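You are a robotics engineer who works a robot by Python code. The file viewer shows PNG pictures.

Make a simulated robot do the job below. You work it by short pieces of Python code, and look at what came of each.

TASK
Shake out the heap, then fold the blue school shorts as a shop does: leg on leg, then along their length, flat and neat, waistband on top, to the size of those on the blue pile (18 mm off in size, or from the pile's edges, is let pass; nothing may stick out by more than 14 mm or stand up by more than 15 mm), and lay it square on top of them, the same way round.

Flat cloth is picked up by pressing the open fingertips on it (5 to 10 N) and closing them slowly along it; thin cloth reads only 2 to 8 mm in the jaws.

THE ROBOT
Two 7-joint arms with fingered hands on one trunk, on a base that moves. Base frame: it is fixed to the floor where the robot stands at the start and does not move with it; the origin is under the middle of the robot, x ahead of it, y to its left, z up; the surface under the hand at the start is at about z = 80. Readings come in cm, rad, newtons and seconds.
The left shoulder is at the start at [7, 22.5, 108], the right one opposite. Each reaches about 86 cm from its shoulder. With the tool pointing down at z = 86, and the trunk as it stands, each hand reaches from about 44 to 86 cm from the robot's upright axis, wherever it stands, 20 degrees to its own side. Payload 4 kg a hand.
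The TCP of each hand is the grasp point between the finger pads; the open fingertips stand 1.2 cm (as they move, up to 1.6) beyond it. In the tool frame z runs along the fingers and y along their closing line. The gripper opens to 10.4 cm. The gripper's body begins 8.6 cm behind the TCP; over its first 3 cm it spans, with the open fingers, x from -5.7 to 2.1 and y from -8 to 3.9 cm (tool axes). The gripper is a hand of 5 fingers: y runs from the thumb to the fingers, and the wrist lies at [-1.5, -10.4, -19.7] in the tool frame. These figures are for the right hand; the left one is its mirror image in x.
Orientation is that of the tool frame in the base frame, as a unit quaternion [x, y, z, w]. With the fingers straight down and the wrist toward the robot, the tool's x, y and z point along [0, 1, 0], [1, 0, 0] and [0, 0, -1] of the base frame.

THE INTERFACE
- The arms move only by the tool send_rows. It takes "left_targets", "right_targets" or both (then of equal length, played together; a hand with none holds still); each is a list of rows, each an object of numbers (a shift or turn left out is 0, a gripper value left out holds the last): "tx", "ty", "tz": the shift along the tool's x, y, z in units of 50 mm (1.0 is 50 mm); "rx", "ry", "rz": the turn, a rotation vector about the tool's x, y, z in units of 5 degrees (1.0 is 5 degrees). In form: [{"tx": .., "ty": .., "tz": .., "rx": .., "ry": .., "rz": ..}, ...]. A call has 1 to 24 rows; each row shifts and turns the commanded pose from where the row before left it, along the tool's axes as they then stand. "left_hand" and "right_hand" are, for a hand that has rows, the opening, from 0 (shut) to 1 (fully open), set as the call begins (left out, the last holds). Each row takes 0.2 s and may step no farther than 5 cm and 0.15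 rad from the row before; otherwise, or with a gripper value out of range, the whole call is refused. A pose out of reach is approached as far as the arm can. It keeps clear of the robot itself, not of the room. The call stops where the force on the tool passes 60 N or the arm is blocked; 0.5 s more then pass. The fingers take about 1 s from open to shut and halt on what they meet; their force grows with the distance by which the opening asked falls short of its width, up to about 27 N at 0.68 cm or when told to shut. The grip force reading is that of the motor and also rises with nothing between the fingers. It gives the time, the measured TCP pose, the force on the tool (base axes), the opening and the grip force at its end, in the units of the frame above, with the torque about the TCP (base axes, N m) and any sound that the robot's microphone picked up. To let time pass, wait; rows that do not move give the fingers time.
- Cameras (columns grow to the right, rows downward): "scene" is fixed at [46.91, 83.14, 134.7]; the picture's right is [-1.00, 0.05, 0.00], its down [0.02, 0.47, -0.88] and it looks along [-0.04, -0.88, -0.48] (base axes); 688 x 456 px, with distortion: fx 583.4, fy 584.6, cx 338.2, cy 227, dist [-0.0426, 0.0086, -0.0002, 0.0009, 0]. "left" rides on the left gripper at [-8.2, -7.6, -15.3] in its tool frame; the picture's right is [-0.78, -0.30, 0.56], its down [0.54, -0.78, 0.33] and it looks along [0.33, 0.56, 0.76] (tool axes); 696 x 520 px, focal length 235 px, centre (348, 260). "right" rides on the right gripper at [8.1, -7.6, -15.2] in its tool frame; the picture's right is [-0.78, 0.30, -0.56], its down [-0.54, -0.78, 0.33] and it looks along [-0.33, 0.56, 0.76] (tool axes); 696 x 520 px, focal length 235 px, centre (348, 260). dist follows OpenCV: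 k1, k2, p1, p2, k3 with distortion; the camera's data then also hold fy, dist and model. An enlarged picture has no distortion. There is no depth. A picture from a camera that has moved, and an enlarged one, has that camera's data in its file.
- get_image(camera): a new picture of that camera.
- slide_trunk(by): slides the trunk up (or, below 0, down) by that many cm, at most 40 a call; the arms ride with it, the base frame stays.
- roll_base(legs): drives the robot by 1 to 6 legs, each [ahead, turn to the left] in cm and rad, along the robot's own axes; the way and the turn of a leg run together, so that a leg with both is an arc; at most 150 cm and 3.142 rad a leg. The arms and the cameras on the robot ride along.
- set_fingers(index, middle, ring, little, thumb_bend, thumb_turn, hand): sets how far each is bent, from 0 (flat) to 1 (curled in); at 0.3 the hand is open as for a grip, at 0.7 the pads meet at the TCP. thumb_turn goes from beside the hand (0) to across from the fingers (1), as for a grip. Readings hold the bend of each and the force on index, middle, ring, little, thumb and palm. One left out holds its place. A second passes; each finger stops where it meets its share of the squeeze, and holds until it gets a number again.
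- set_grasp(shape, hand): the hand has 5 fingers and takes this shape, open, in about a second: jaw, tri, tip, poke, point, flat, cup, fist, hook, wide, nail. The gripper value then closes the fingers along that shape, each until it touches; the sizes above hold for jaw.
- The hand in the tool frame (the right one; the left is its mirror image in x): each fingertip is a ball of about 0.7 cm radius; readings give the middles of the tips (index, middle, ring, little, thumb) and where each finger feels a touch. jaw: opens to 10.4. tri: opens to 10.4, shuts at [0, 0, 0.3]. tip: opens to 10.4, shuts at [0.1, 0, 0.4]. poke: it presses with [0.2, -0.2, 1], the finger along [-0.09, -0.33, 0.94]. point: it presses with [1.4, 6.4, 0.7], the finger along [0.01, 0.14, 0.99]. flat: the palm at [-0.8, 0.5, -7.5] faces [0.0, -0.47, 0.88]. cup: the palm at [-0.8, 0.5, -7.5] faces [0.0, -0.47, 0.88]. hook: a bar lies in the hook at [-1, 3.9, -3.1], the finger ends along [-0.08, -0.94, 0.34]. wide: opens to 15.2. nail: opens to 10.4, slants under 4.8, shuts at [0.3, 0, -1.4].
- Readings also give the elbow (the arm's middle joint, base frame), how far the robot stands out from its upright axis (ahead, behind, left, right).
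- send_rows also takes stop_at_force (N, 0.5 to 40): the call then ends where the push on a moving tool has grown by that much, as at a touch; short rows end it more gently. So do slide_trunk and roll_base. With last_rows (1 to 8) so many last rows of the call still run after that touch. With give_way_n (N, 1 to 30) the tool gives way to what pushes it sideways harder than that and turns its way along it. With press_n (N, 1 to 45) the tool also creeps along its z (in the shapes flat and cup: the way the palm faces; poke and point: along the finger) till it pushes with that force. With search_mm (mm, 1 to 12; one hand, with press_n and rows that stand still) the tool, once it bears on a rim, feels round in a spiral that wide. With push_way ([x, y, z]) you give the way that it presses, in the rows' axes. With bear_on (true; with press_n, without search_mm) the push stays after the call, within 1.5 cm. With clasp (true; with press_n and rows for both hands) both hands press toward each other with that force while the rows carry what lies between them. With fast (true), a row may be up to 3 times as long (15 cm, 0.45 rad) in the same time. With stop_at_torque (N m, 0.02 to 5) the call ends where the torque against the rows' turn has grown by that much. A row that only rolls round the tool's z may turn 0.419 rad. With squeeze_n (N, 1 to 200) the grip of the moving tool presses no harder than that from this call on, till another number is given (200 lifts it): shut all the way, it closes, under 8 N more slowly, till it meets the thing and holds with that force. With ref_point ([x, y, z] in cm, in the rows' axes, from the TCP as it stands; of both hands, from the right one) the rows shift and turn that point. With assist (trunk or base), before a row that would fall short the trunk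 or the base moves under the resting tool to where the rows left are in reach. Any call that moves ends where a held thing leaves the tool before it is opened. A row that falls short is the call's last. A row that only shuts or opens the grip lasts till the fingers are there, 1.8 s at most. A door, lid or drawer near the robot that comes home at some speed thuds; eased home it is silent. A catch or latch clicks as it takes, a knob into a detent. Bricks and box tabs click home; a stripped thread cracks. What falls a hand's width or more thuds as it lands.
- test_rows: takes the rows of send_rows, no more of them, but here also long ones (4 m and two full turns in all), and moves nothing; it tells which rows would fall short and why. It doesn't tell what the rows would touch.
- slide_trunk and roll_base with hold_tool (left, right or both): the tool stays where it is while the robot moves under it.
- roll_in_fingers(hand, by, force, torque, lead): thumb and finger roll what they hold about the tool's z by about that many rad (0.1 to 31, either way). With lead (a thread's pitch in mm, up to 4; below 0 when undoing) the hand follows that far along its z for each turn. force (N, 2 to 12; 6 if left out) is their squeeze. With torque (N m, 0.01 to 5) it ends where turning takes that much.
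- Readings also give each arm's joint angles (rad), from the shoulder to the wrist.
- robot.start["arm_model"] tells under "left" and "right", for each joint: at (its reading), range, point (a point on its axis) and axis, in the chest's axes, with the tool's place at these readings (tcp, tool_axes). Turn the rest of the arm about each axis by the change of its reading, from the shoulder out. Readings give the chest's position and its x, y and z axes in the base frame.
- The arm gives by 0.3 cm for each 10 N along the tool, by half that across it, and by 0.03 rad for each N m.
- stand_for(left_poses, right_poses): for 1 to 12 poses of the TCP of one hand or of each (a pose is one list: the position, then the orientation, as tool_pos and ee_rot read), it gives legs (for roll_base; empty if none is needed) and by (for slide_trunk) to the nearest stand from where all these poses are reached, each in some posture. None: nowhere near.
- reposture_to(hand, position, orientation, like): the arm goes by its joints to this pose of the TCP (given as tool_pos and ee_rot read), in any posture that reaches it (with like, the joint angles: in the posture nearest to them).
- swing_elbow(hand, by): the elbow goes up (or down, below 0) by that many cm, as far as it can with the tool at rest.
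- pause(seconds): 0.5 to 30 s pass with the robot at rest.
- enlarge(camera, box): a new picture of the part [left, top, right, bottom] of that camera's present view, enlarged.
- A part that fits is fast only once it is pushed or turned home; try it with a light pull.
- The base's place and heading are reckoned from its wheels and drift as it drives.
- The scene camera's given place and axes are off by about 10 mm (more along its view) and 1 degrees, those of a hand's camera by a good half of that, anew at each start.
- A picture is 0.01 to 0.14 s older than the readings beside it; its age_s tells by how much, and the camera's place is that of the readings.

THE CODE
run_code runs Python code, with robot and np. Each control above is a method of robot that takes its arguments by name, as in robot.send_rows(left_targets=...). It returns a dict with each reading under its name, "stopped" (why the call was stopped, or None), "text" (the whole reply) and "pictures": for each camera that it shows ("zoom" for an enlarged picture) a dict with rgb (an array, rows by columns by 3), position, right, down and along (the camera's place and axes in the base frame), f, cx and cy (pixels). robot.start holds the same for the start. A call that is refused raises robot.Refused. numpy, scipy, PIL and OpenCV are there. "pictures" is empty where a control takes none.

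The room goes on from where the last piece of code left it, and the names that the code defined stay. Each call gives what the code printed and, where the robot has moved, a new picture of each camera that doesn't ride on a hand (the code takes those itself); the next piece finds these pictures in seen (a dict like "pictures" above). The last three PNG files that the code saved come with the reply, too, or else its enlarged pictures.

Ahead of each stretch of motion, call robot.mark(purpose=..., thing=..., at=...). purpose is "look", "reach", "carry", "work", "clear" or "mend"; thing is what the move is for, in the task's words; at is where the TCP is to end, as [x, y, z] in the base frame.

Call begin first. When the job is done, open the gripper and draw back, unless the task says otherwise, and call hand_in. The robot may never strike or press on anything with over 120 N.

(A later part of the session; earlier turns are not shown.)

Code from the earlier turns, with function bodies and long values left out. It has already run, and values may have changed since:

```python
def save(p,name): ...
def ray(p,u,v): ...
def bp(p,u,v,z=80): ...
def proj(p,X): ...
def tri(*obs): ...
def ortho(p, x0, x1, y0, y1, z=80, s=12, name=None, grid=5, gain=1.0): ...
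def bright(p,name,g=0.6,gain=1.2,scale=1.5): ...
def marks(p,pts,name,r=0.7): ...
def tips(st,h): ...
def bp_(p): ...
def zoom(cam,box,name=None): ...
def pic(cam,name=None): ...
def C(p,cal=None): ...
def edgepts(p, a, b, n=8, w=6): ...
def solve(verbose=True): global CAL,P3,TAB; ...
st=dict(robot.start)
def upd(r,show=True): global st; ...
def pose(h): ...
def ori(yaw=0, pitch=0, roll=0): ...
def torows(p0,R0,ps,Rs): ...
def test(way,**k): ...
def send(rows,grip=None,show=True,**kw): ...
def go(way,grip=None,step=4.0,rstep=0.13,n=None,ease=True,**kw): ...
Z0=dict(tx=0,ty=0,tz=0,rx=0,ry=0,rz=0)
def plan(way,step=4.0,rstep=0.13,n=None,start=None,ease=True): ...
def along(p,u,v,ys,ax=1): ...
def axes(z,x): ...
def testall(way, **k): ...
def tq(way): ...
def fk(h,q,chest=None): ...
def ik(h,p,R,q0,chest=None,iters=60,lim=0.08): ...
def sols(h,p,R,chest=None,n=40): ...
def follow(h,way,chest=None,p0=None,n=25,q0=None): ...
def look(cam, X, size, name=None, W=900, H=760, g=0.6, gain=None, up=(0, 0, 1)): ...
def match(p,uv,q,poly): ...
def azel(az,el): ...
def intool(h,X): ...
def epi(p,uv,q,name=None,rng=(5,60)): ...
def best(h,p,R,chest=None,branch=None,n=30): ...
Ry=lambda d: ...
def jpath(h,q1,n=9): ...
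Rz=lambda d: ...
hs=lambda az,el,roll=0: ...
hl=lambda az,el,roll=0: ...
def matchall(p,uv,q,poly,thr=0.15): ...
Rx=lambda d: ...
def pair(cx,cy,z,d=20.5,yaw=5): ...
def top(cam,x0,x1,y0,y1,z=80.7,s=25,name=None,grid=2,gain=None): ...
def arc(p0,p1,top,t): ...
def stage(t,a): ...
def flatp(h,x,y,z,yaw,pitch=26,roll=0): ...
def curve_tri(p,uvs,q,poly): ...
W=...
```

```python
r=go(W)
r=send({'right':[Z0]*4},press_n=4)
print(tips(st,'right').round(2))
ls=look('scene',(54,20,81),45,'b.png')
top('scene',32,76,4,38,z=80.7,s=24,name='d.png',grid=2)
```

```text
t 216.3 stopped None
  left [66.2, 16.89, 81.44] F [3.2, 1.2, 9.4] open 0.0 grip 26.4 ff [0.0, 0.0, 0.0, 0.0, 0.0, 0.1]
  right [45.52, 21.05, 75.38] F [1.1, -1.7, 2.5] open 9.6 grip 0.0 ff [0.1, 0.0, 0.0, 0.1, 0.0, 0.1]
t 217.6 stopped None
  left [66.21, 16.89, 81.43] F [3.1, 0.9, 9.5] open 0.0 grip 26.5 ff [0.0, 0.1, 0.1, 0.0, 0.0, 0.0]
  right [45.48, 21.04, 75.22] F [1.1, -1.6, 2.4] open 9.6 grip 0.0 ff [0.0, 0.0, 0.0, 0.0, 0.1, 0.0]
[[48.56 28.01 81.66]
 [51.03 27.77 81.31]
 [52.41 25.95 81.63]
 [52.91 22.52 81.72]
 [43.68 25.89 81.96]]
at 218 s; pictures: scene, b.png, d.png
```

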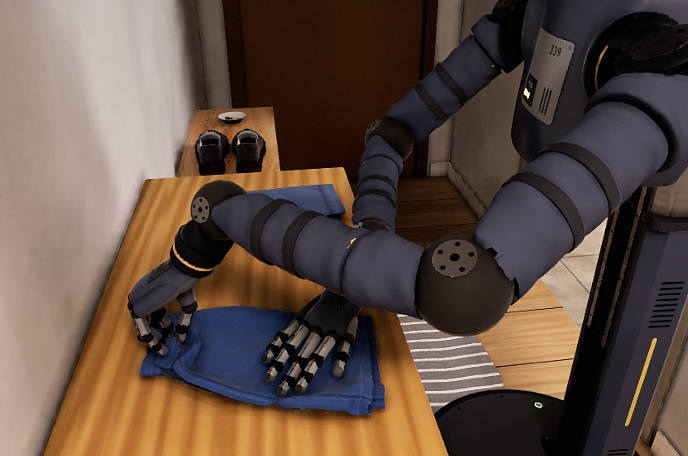

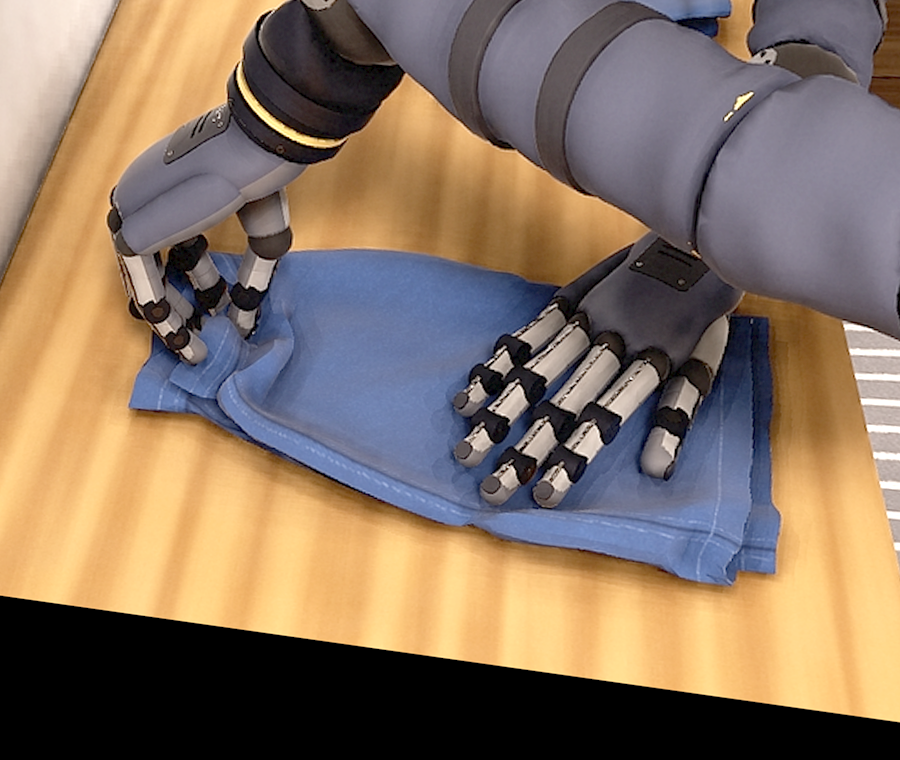

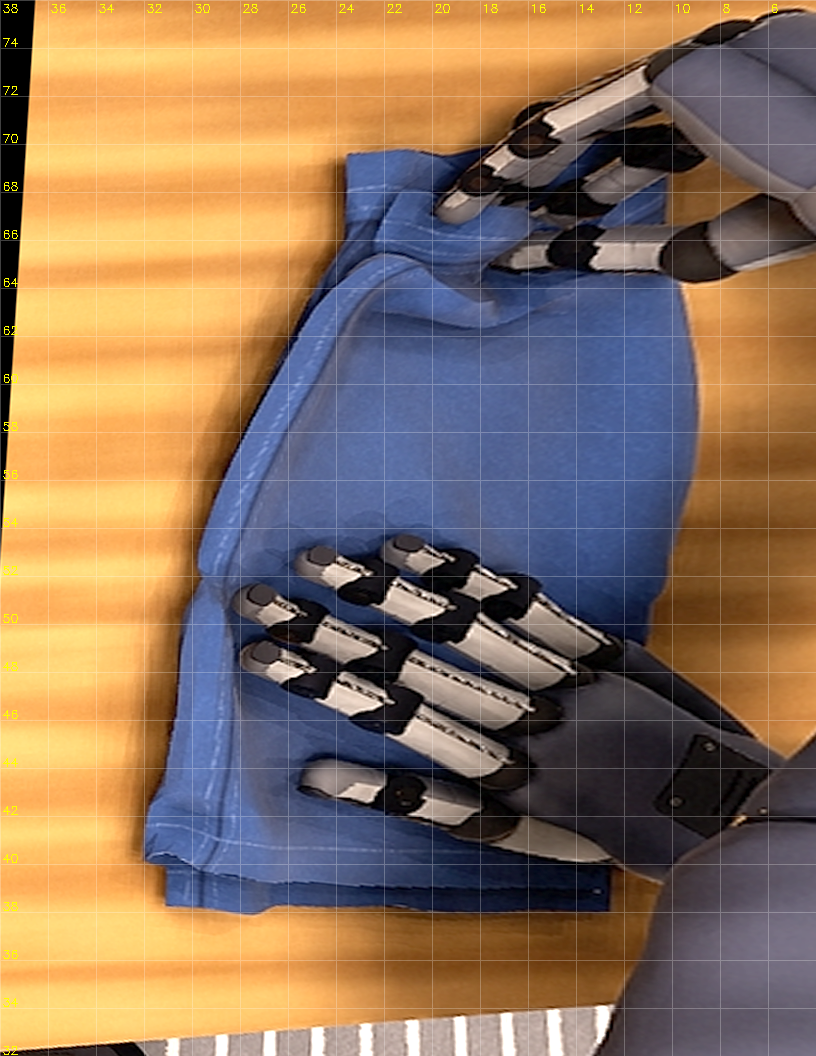

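```python
pr,Rr=pose('right')
r=go({'right':[(pr+[-2.0,0,-0.1],Rr)]},n=4)
print(tips(st,'right').round(2))
ls=look('scene',(54,20,81),45,'b.png')
top('scene',32,76,4,38,z=80.7,s=24,name='d.png',grid=2)
```

```text
t 219.5 stopped None
  left [66.21, 16.89, 81.43] F [2.7, 0.6, 9.4] open 0.0 grip 26.9 ff [0.0, 0.0, 0.1, 0.0, 0.1, 0.0]
  right [43.55, 21.04, 75.08] F [0.4, -2.2, 2.7] open 9.6 grip 0.0 ff [0.0, 0.0, 0.0, 0.0, 0.1, 0.0]
[[46.63 28.02 81.5 ]
 [49.13 27.83 81.43]
 [50.49 25.97 81.48]
 [50.98 22.54 81.57]
 [41.76 25.9  81.81]]
at 219 s; pictures: scene, b.png, d.png
```

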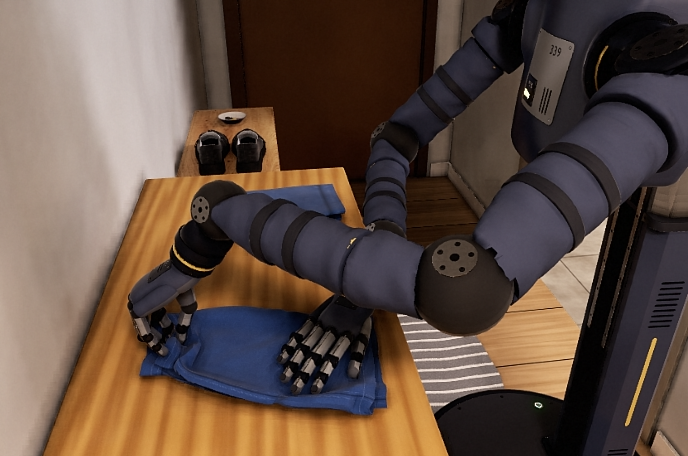

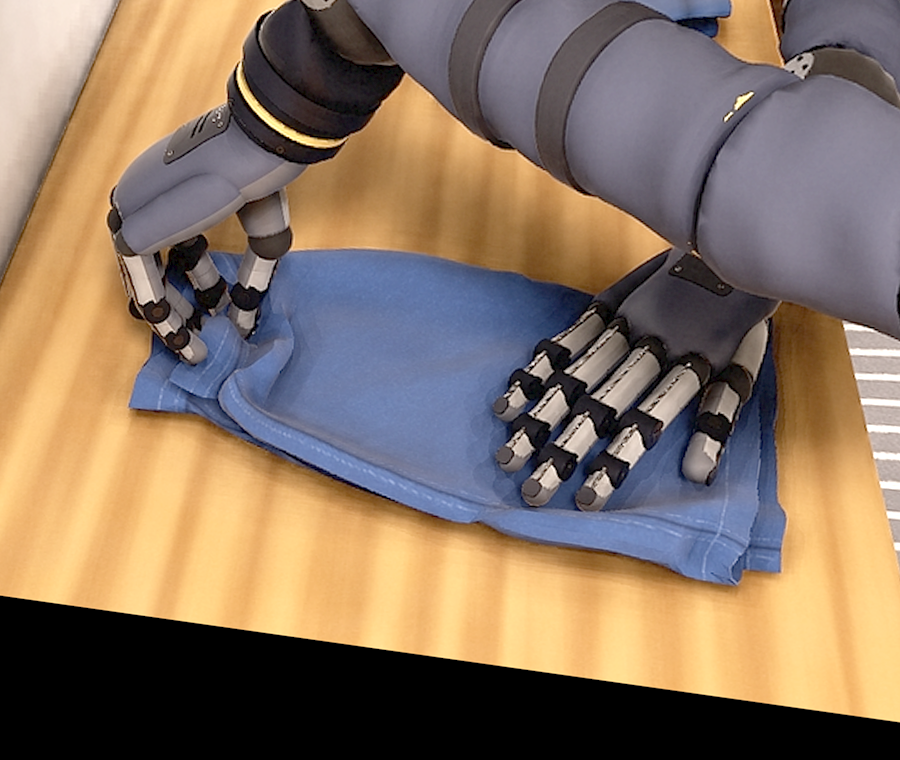

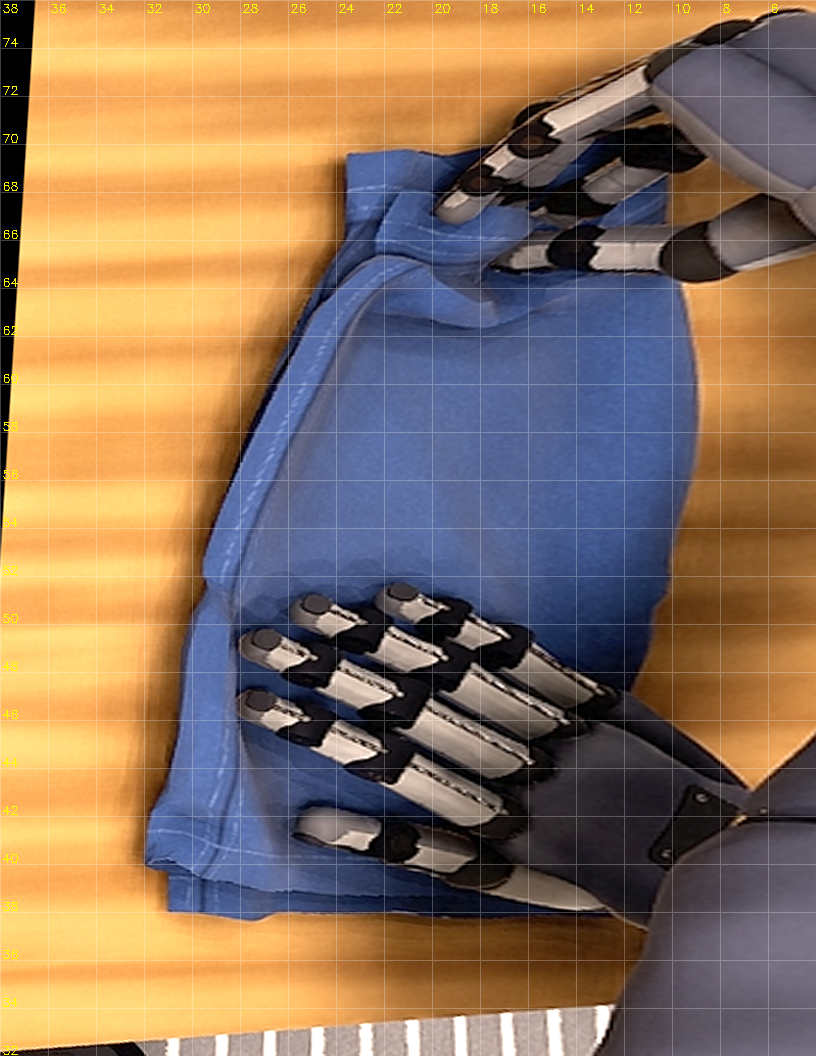

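```python
r=send({'right':[Z0]*4},press_n=9)
print(tips(st,'right').round(2))
pr,Rr=pose('right')
r=go({'right':[(pr+[-1.8,0,0],Rr)]},n=4,press_n=9)
print(tips(st,'right').round(2))
ls=look('scene',(54,20,81),45,'b.png')
top('scene',32,76,4,38,z=80.7,s=24,name='d.png',grid=2)
```

```text
t 220.8 stopped None
  left [66.2, 16.89, 81.44] F [3.4, 0.9, 8.8] open 0.0 grip 26.9 ff [0.1, 0.0, 0.0, 0.0, 0.1, 0.0]
  right [43.54, 21.06, 74.61] F [0.1, -3.3, 5.5] open 0.0 grip 0.0 ff [0.0, 0.0, 0.1, 0.1, 0.1, 0.0]
[[46.52 28.19 81.14]
 [49.04 27.92 81.14]
 [50.42 25.85 81.13]
 [50.87 22.48 81.18]
 [41.77 25.77 81.35]]
t 222.1 stopped None
  left [66.18, 16.88, 81.43] F [2.6, 1.7, 9.0] open 0.0 grip 27.7 ff [0.0, 0.0, 0.1, 0.1, 0.1, 0.0]
  right [41.98, 21.06, 74.51] F [5.2, -2.2, 8.0] open 9.6 grip 0.1 ff [0.0, 0.1, 0.0, 0.0, 0.1, 0.0]
[[45.02 28.   81.03]
 [47.52 27.86 81.07]
 [48.89 25.78 81.05]
 [49.32 22.4  81.09]
 [40.23 25.75 81.27]]
at 222 s; pictures: scene, b.png, d.png
```

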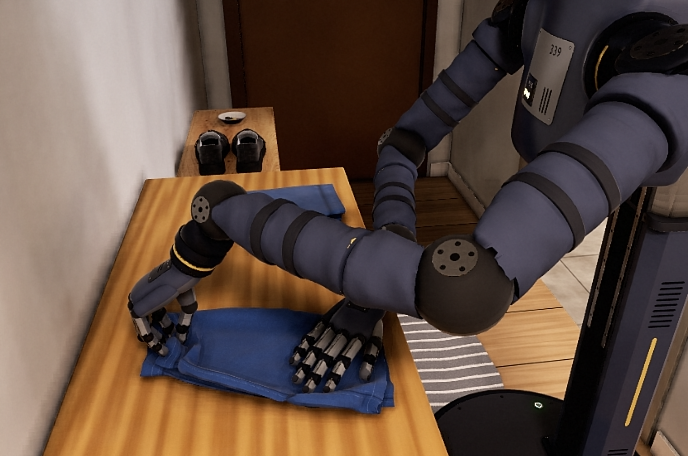

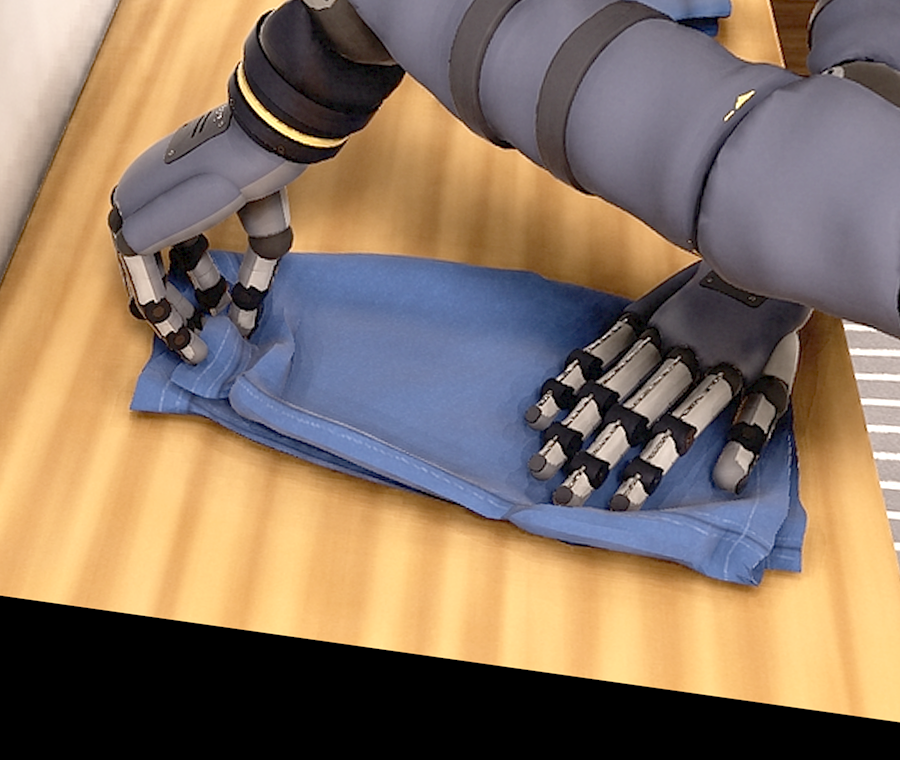

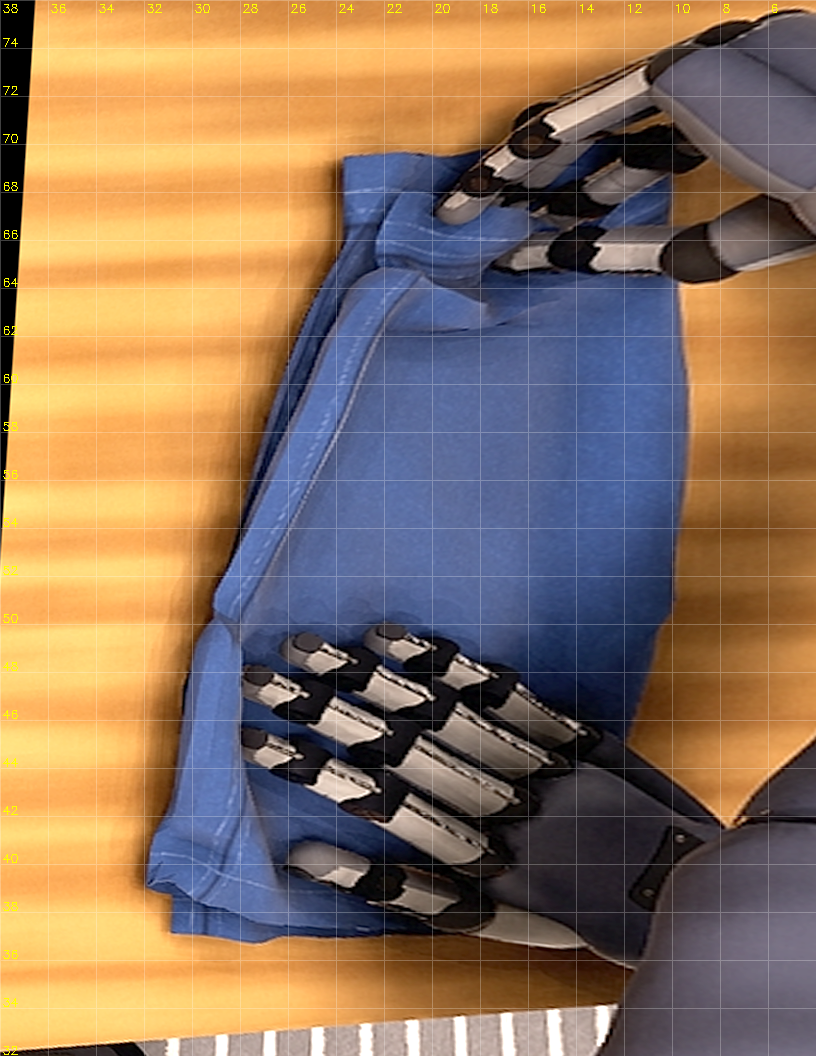

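```python
ls=look('scene',(63,18,82),18,'b.png')
ll=look('left',(62,18,82),22,'c.png')
bright(pic('right'),'d.png')
```

```text
at 222 s; pictures: b.png, c.png, d.png
```

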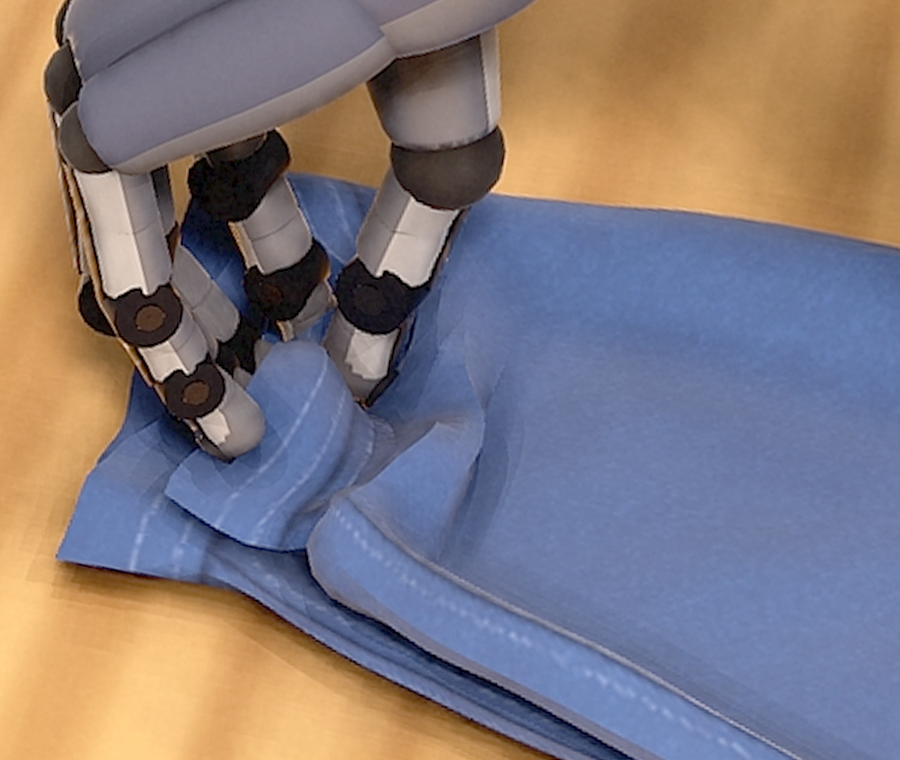

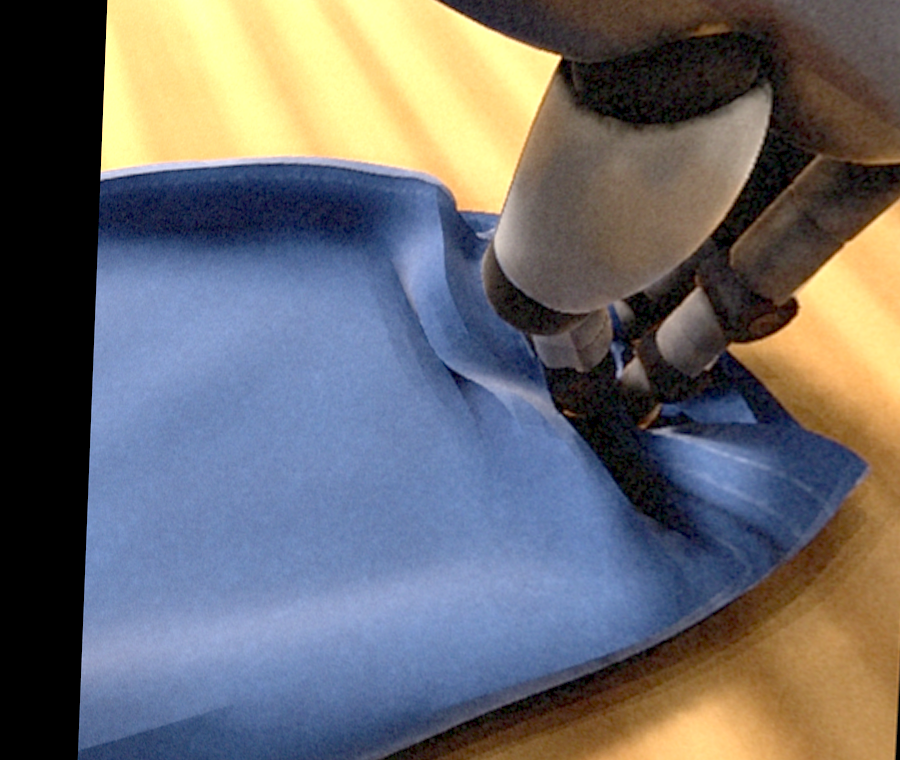

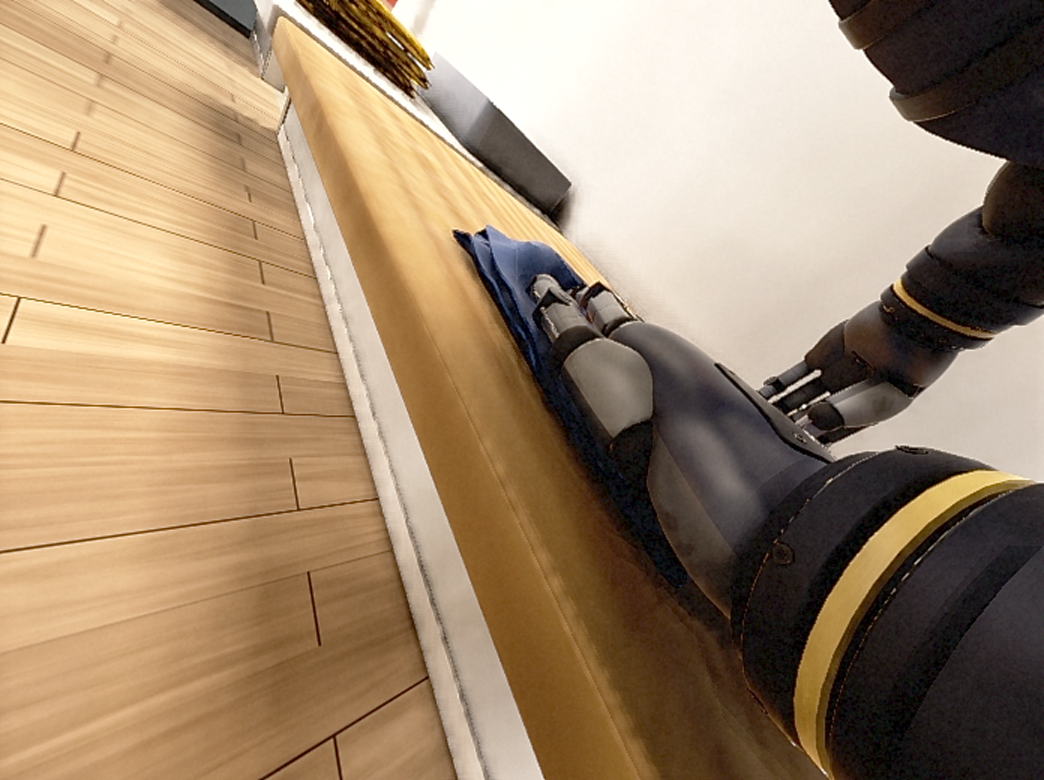

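```python
pr,Rr=pose('right')
r=go({'right':[(pr+[-1.1,0.2,0],Rr)]},n=4,press_n=7)
print(tips(st,'right').round(2))
ls=look('scene',(54,20,81),45,'b.png')
lr=look('right',(38,24,81),14,'c.png')
top('scene',32,76,4,38,z=80.7,s=24,name='d.png',grid=2)
```

```text
t 223.4 stopped None
  left [66.18, 16.87, 81.43] F [1.3, 1.9, 9.9] open 0.0 grip 27.3 ff [0.1, 0.0, 0.1, 0.0, 0.1, 0.1]
  right [40.91, 21.2, 74.58] F [5.2, -1.7, 7.3] open 9.6 grip 0.1 ff [0.0, 0.0, 0.0, 0.1, 0.0, 0.0]
[[44.   28.12 81.1 ]
 [46.54 27.92 80.96]
 [47.84 25.81 81.1 ]
 [48.36 22.62 80.99]
 [39.03 25.92 81.28]]
at 223 s; pictures: scene, b.png, c.png, d.png
```

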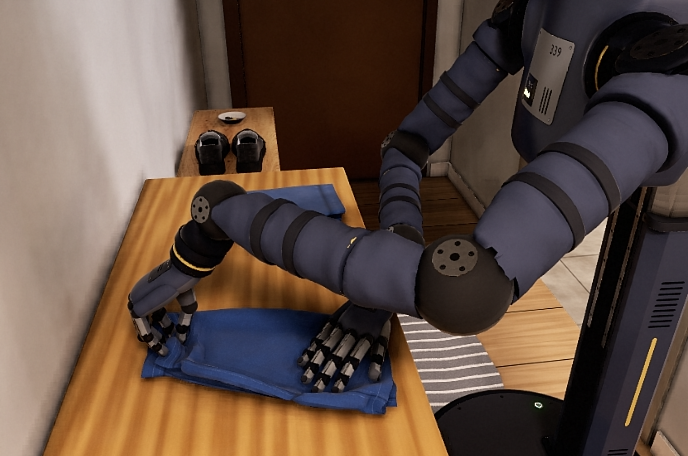

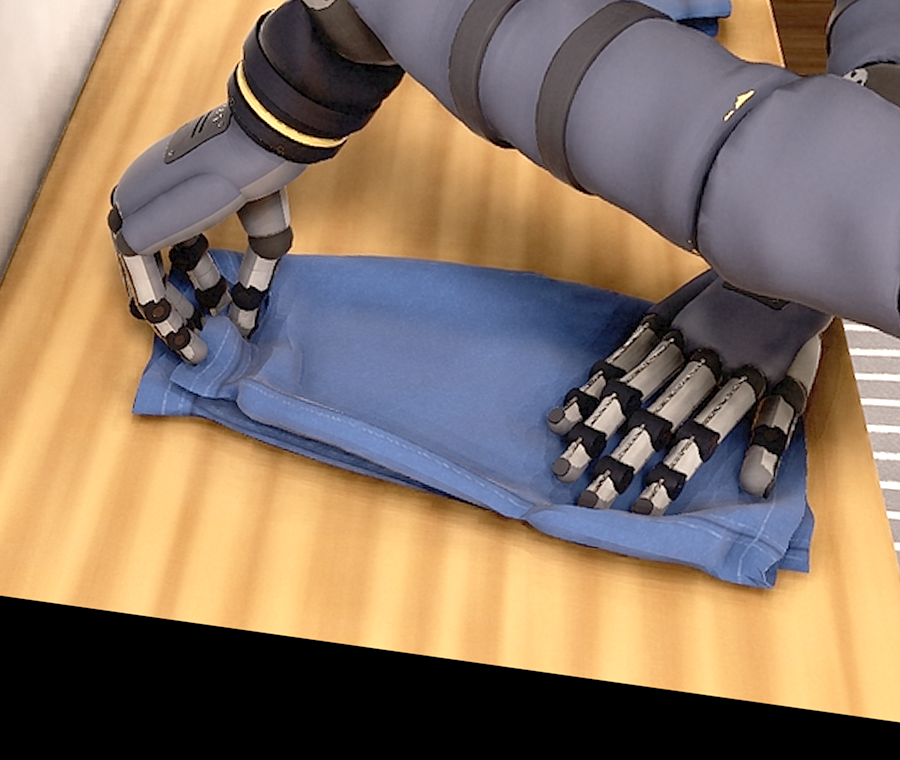

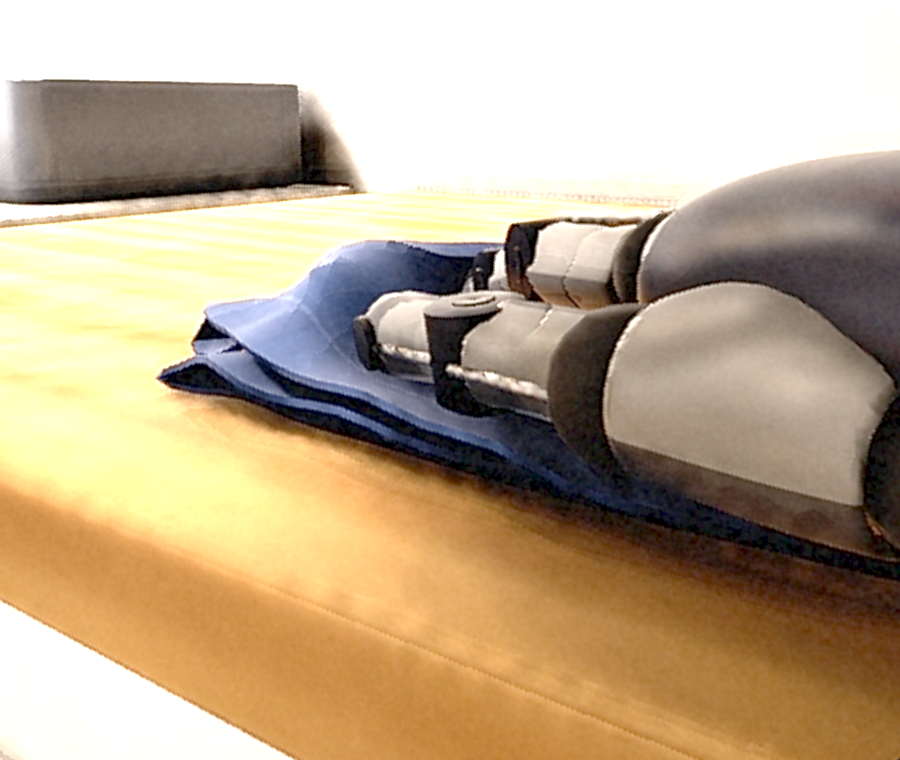

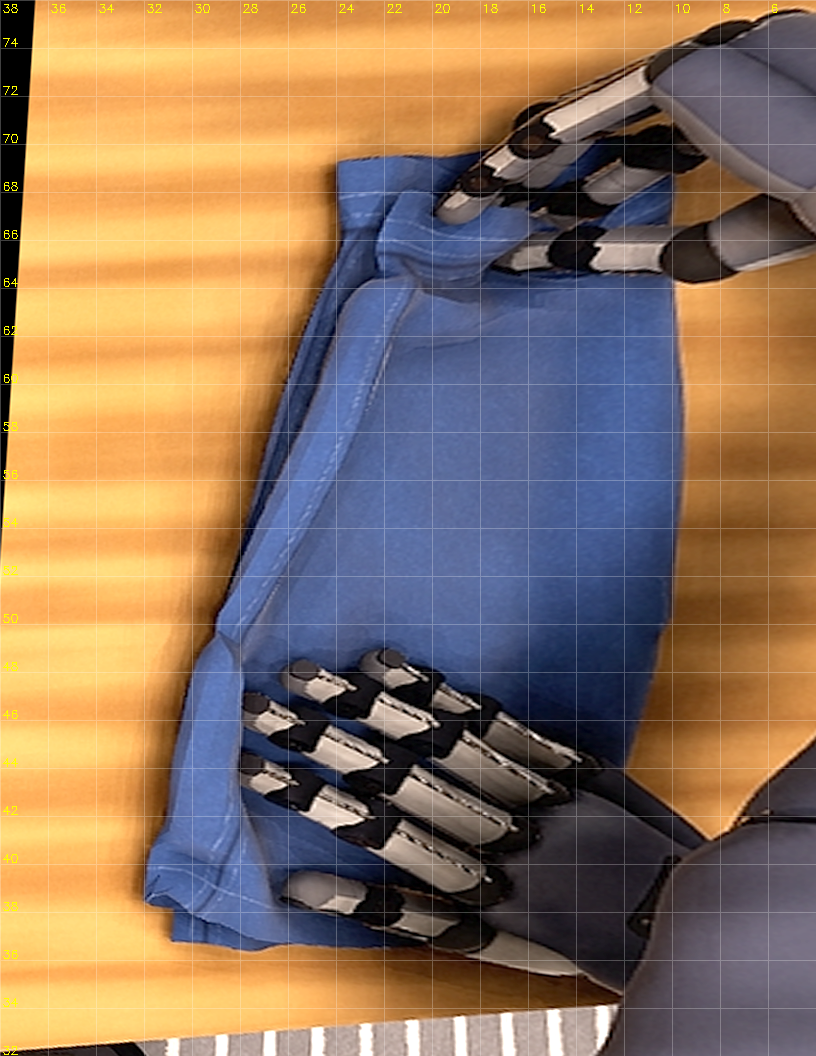

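```python
pr,Rr=pose('right')
W={'right':[(pr+[0.8,0,2.5],Rr),flatp('right',49,22,86,58),flatp('right',54.3,22.8,85.3,58)]}
robot.mark(purpose='mend',thing='side edge of the blue school shorts',at=[float(v) for v in flatp('right',55,25,80.6,58)[0]])
r=test(W,step=3)
if 'every row' in r['text']:
    r=go(W,step=3)
    ls=look('scene',(54,20,83),45,'b.png')
    ll=look('left',(60,20,83),30,'c.png')
    lr=look('right',(55,20,86),34,'d.png')
```

```text
6 every row is in reach
right fingertips at the last pose, as now bent (base frame): [[55.1, 28.7, 85.1], [57.6, 28.6, 85.0], [58.9, 26.5, 85.1], [59.5, 23.3, 85.2], [50.1, 26.5, 85.4]]
t 225.8 stopped None
  left [66.19, 16.87, 81.43] F [1.5, 2.4, 9.6] open 0.0 grip 27.1 ff [0.0, 0.1, 0.0, 0.0, 0.0, 0.0]
  right [52.07, 21.68, 78.75] F [-1.8, -2.1, -0.2] open 9.6 grip 0.1 ff [0.1, 0.1, 0.0, 0.0, 0.0, 0.0]
at 226 s; pictures: scene, b.png, c.png, d.png
```

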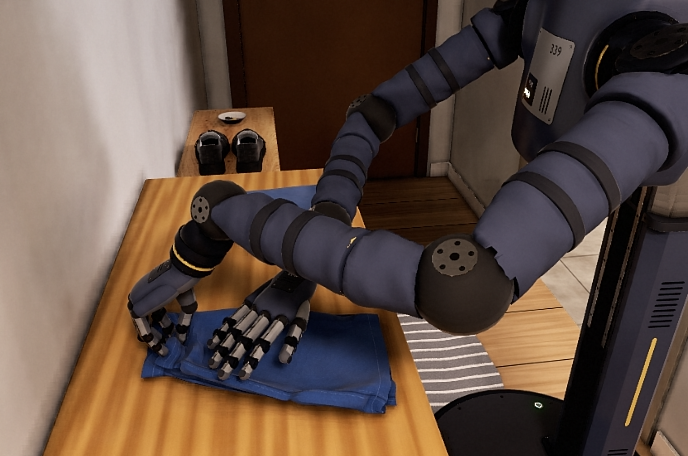

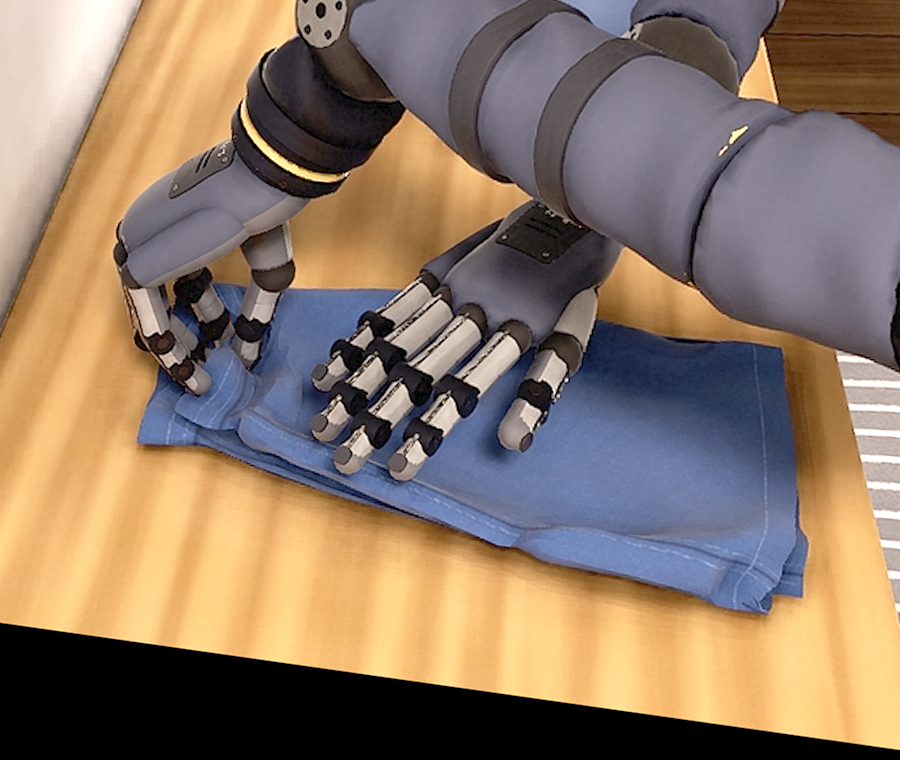

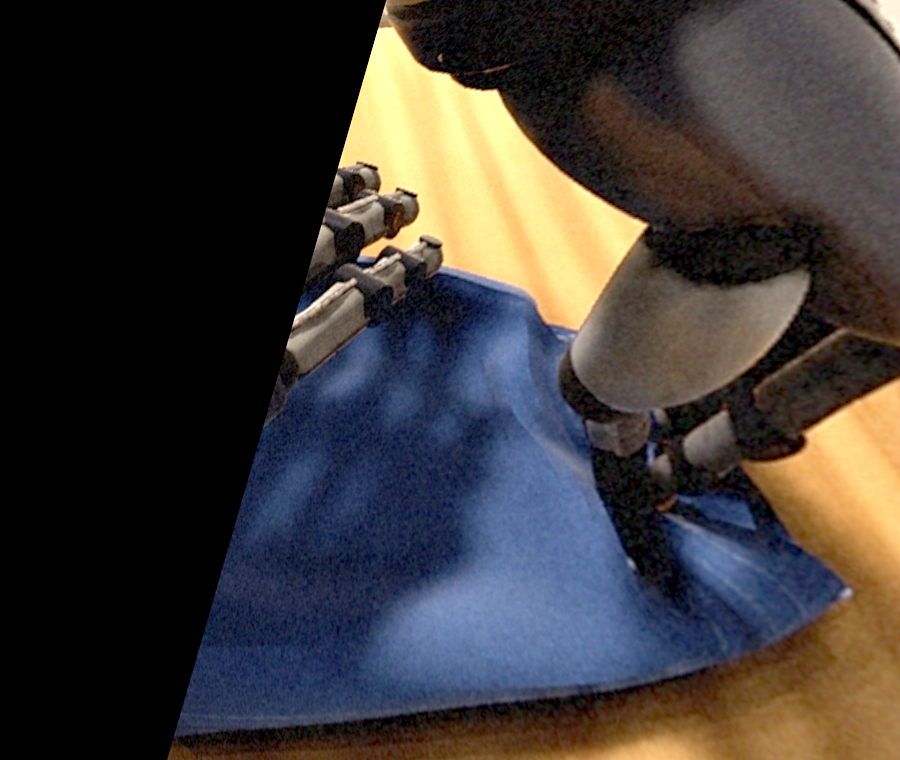

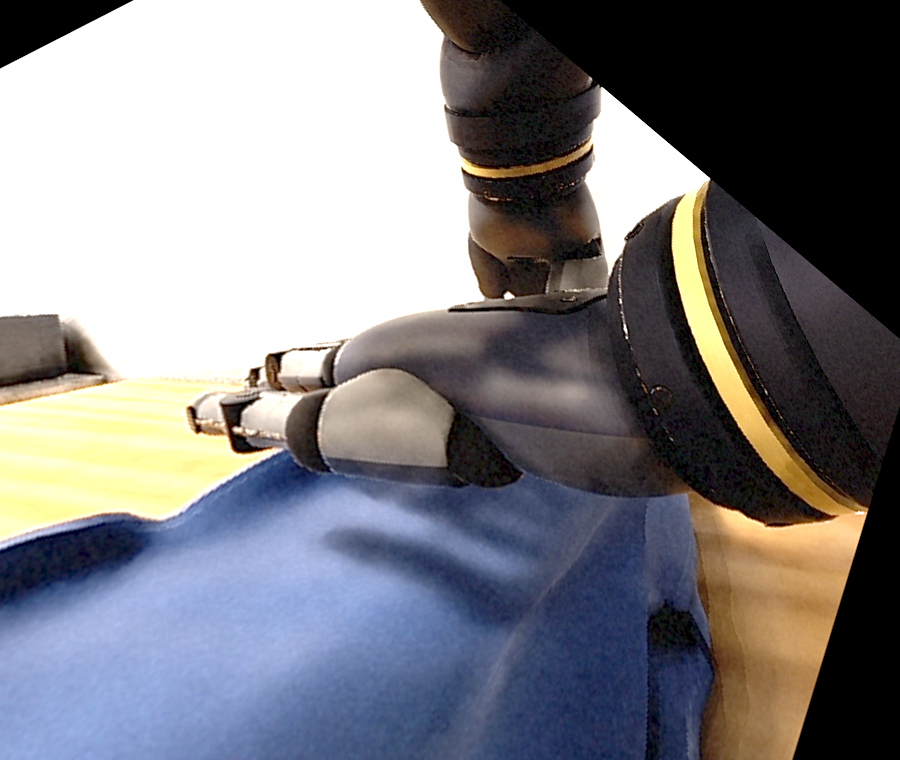

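```python
W={'right':[flatp('right',55.0,23.6,83,58),flatp('right',55.7,25.2,81.1,58)]}
r=go(W,step=1.5)
r=send({'right':[Z0]*5},press_n=14)
print(tips(st,'right').round(2))
ls=look('scene',(54,20,83),45,'b.png')
ll=look('left',(60,20,83),30,'c.png')
```

```text
t 227.3 stopped None
  left [66.19, 16.87, 81.43] F [1.7, 2.4, 9.5] open 0.0 grip 27.0 ff [0.0, 0.0, 0.0, 0.0, 0.0, 0.0]
  right [53.66, 23.77, 75.09] F [-0.3, -3.1, 1.7] open 9.6 grip 0.0 ff [0.0, 0.0, 0.1, 0.0, 0.0, 0.0]
t 228.8 stopped None
  left [66.17, 16.87, 81.42] F [2.4, 2.2, 9.9] open 0.0 grip 26.6 ff [0.1, 0.0, 0.0, 0.0, 0.1, 0.0]
  right [53.61, 23.86, 74.38] F [0.8, -2.9, 10.8] open 9.6 grip 0.0 ff [0.1, 0.0, 0.1, 0.0, 0.0, 0.1]
[[56.56 30.88 80.86]
 [59.04 30.64 80.93]
 [60.5  28.54 80.89]
 [60.93 25.42 80.86]
 [51.8  28.5  81.2 ]]
at 229 s; pictures: scene, b.png, c.png
```

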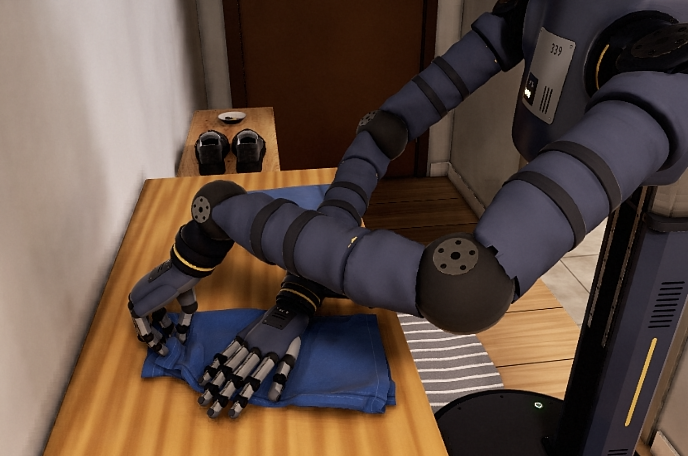

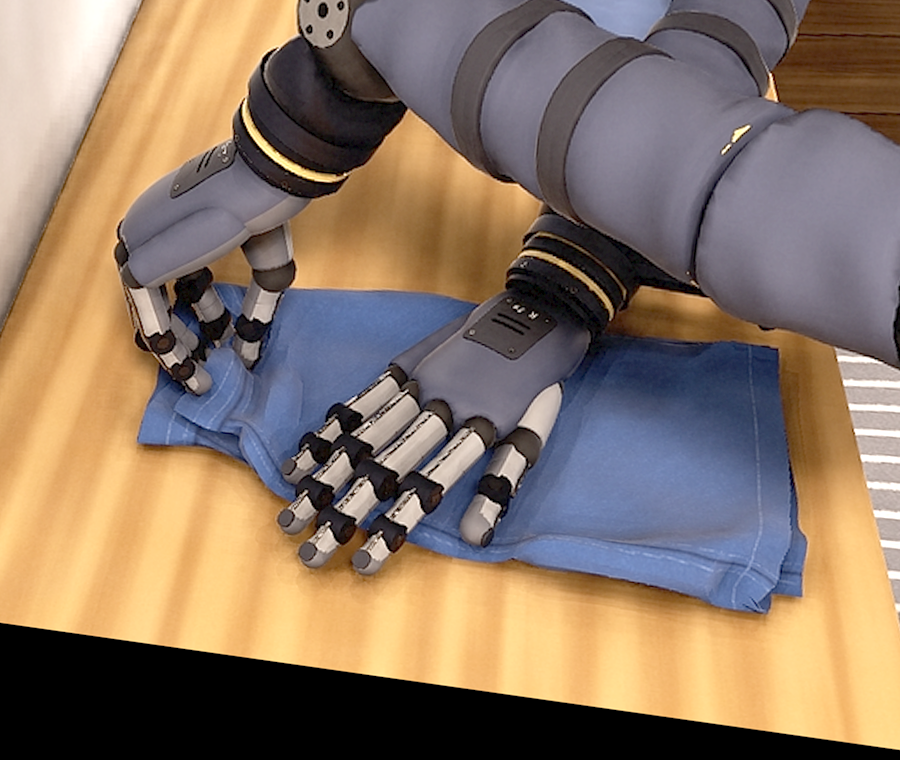

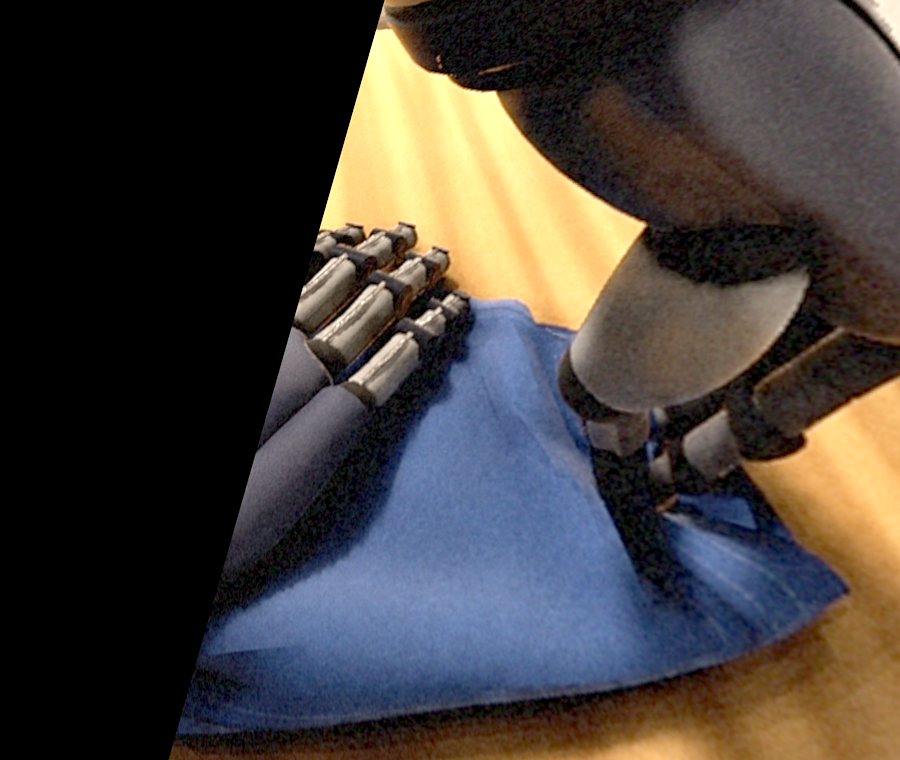

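```python
robot.mark(purpose='mend',thing='waistband of the blue school shorts',at=[68.6,16.9,82.3])
r=go({'left':[((67.2,17.1,82.0),ori(-1,-4))]},n=2)
r=go({'left':[((68.9,17.1,82.1),ori(-1,-4))]},grip={'left':0.44},n=4)
print(tips(st,'left').round(2))
ls=look('scene',(66,17,82),22,'b.png')
ll=look('left',(67,17,81),22,'c.png')
top('scene',32,76,4,38,z=80.7,s=24,name='d.png',grid=2)
```

```text
t 229.6 stopped None
  left [66.94, 17.1, 81.54] F [0.7, -0.7, 3.7] open 0.0 grip 26.8 ff [0.0, 0.0, 0.0, 0.0, 0.1, 0.0]
  right [53.54, 23.91, 74.39] F [-1.2, -3.5, 10.2] open 9.6 grip 0.0 ff [0.0, 0.1, 0.0, 0.0, 0.1, 0.1]
t 231.6 stopped None
  left [69.07, 17.14, 81.94] F [2.2, 1.5, 1.2] open 4.69 grip 0.0 ff [0.0, 0.1, 0.1, 0.1, 0.0, 0.0]
  right [53.66, 23.9, 74.4] F [1.0, -3.1, 10.8] open 9.6 grip 0.1 ff [0.0, 0.0, 0.0, 0.0, 0.0, 0.1]
[[72.06 16.48 81.29]
 [72.06 18.04 81.32]
 [72.18 19.85 81.77]
 [72.45 21.25 83.  ]
 [65.97 17.17 81.86]]
at 232 s; pictures: scene, b.png, c.png, d.png
```

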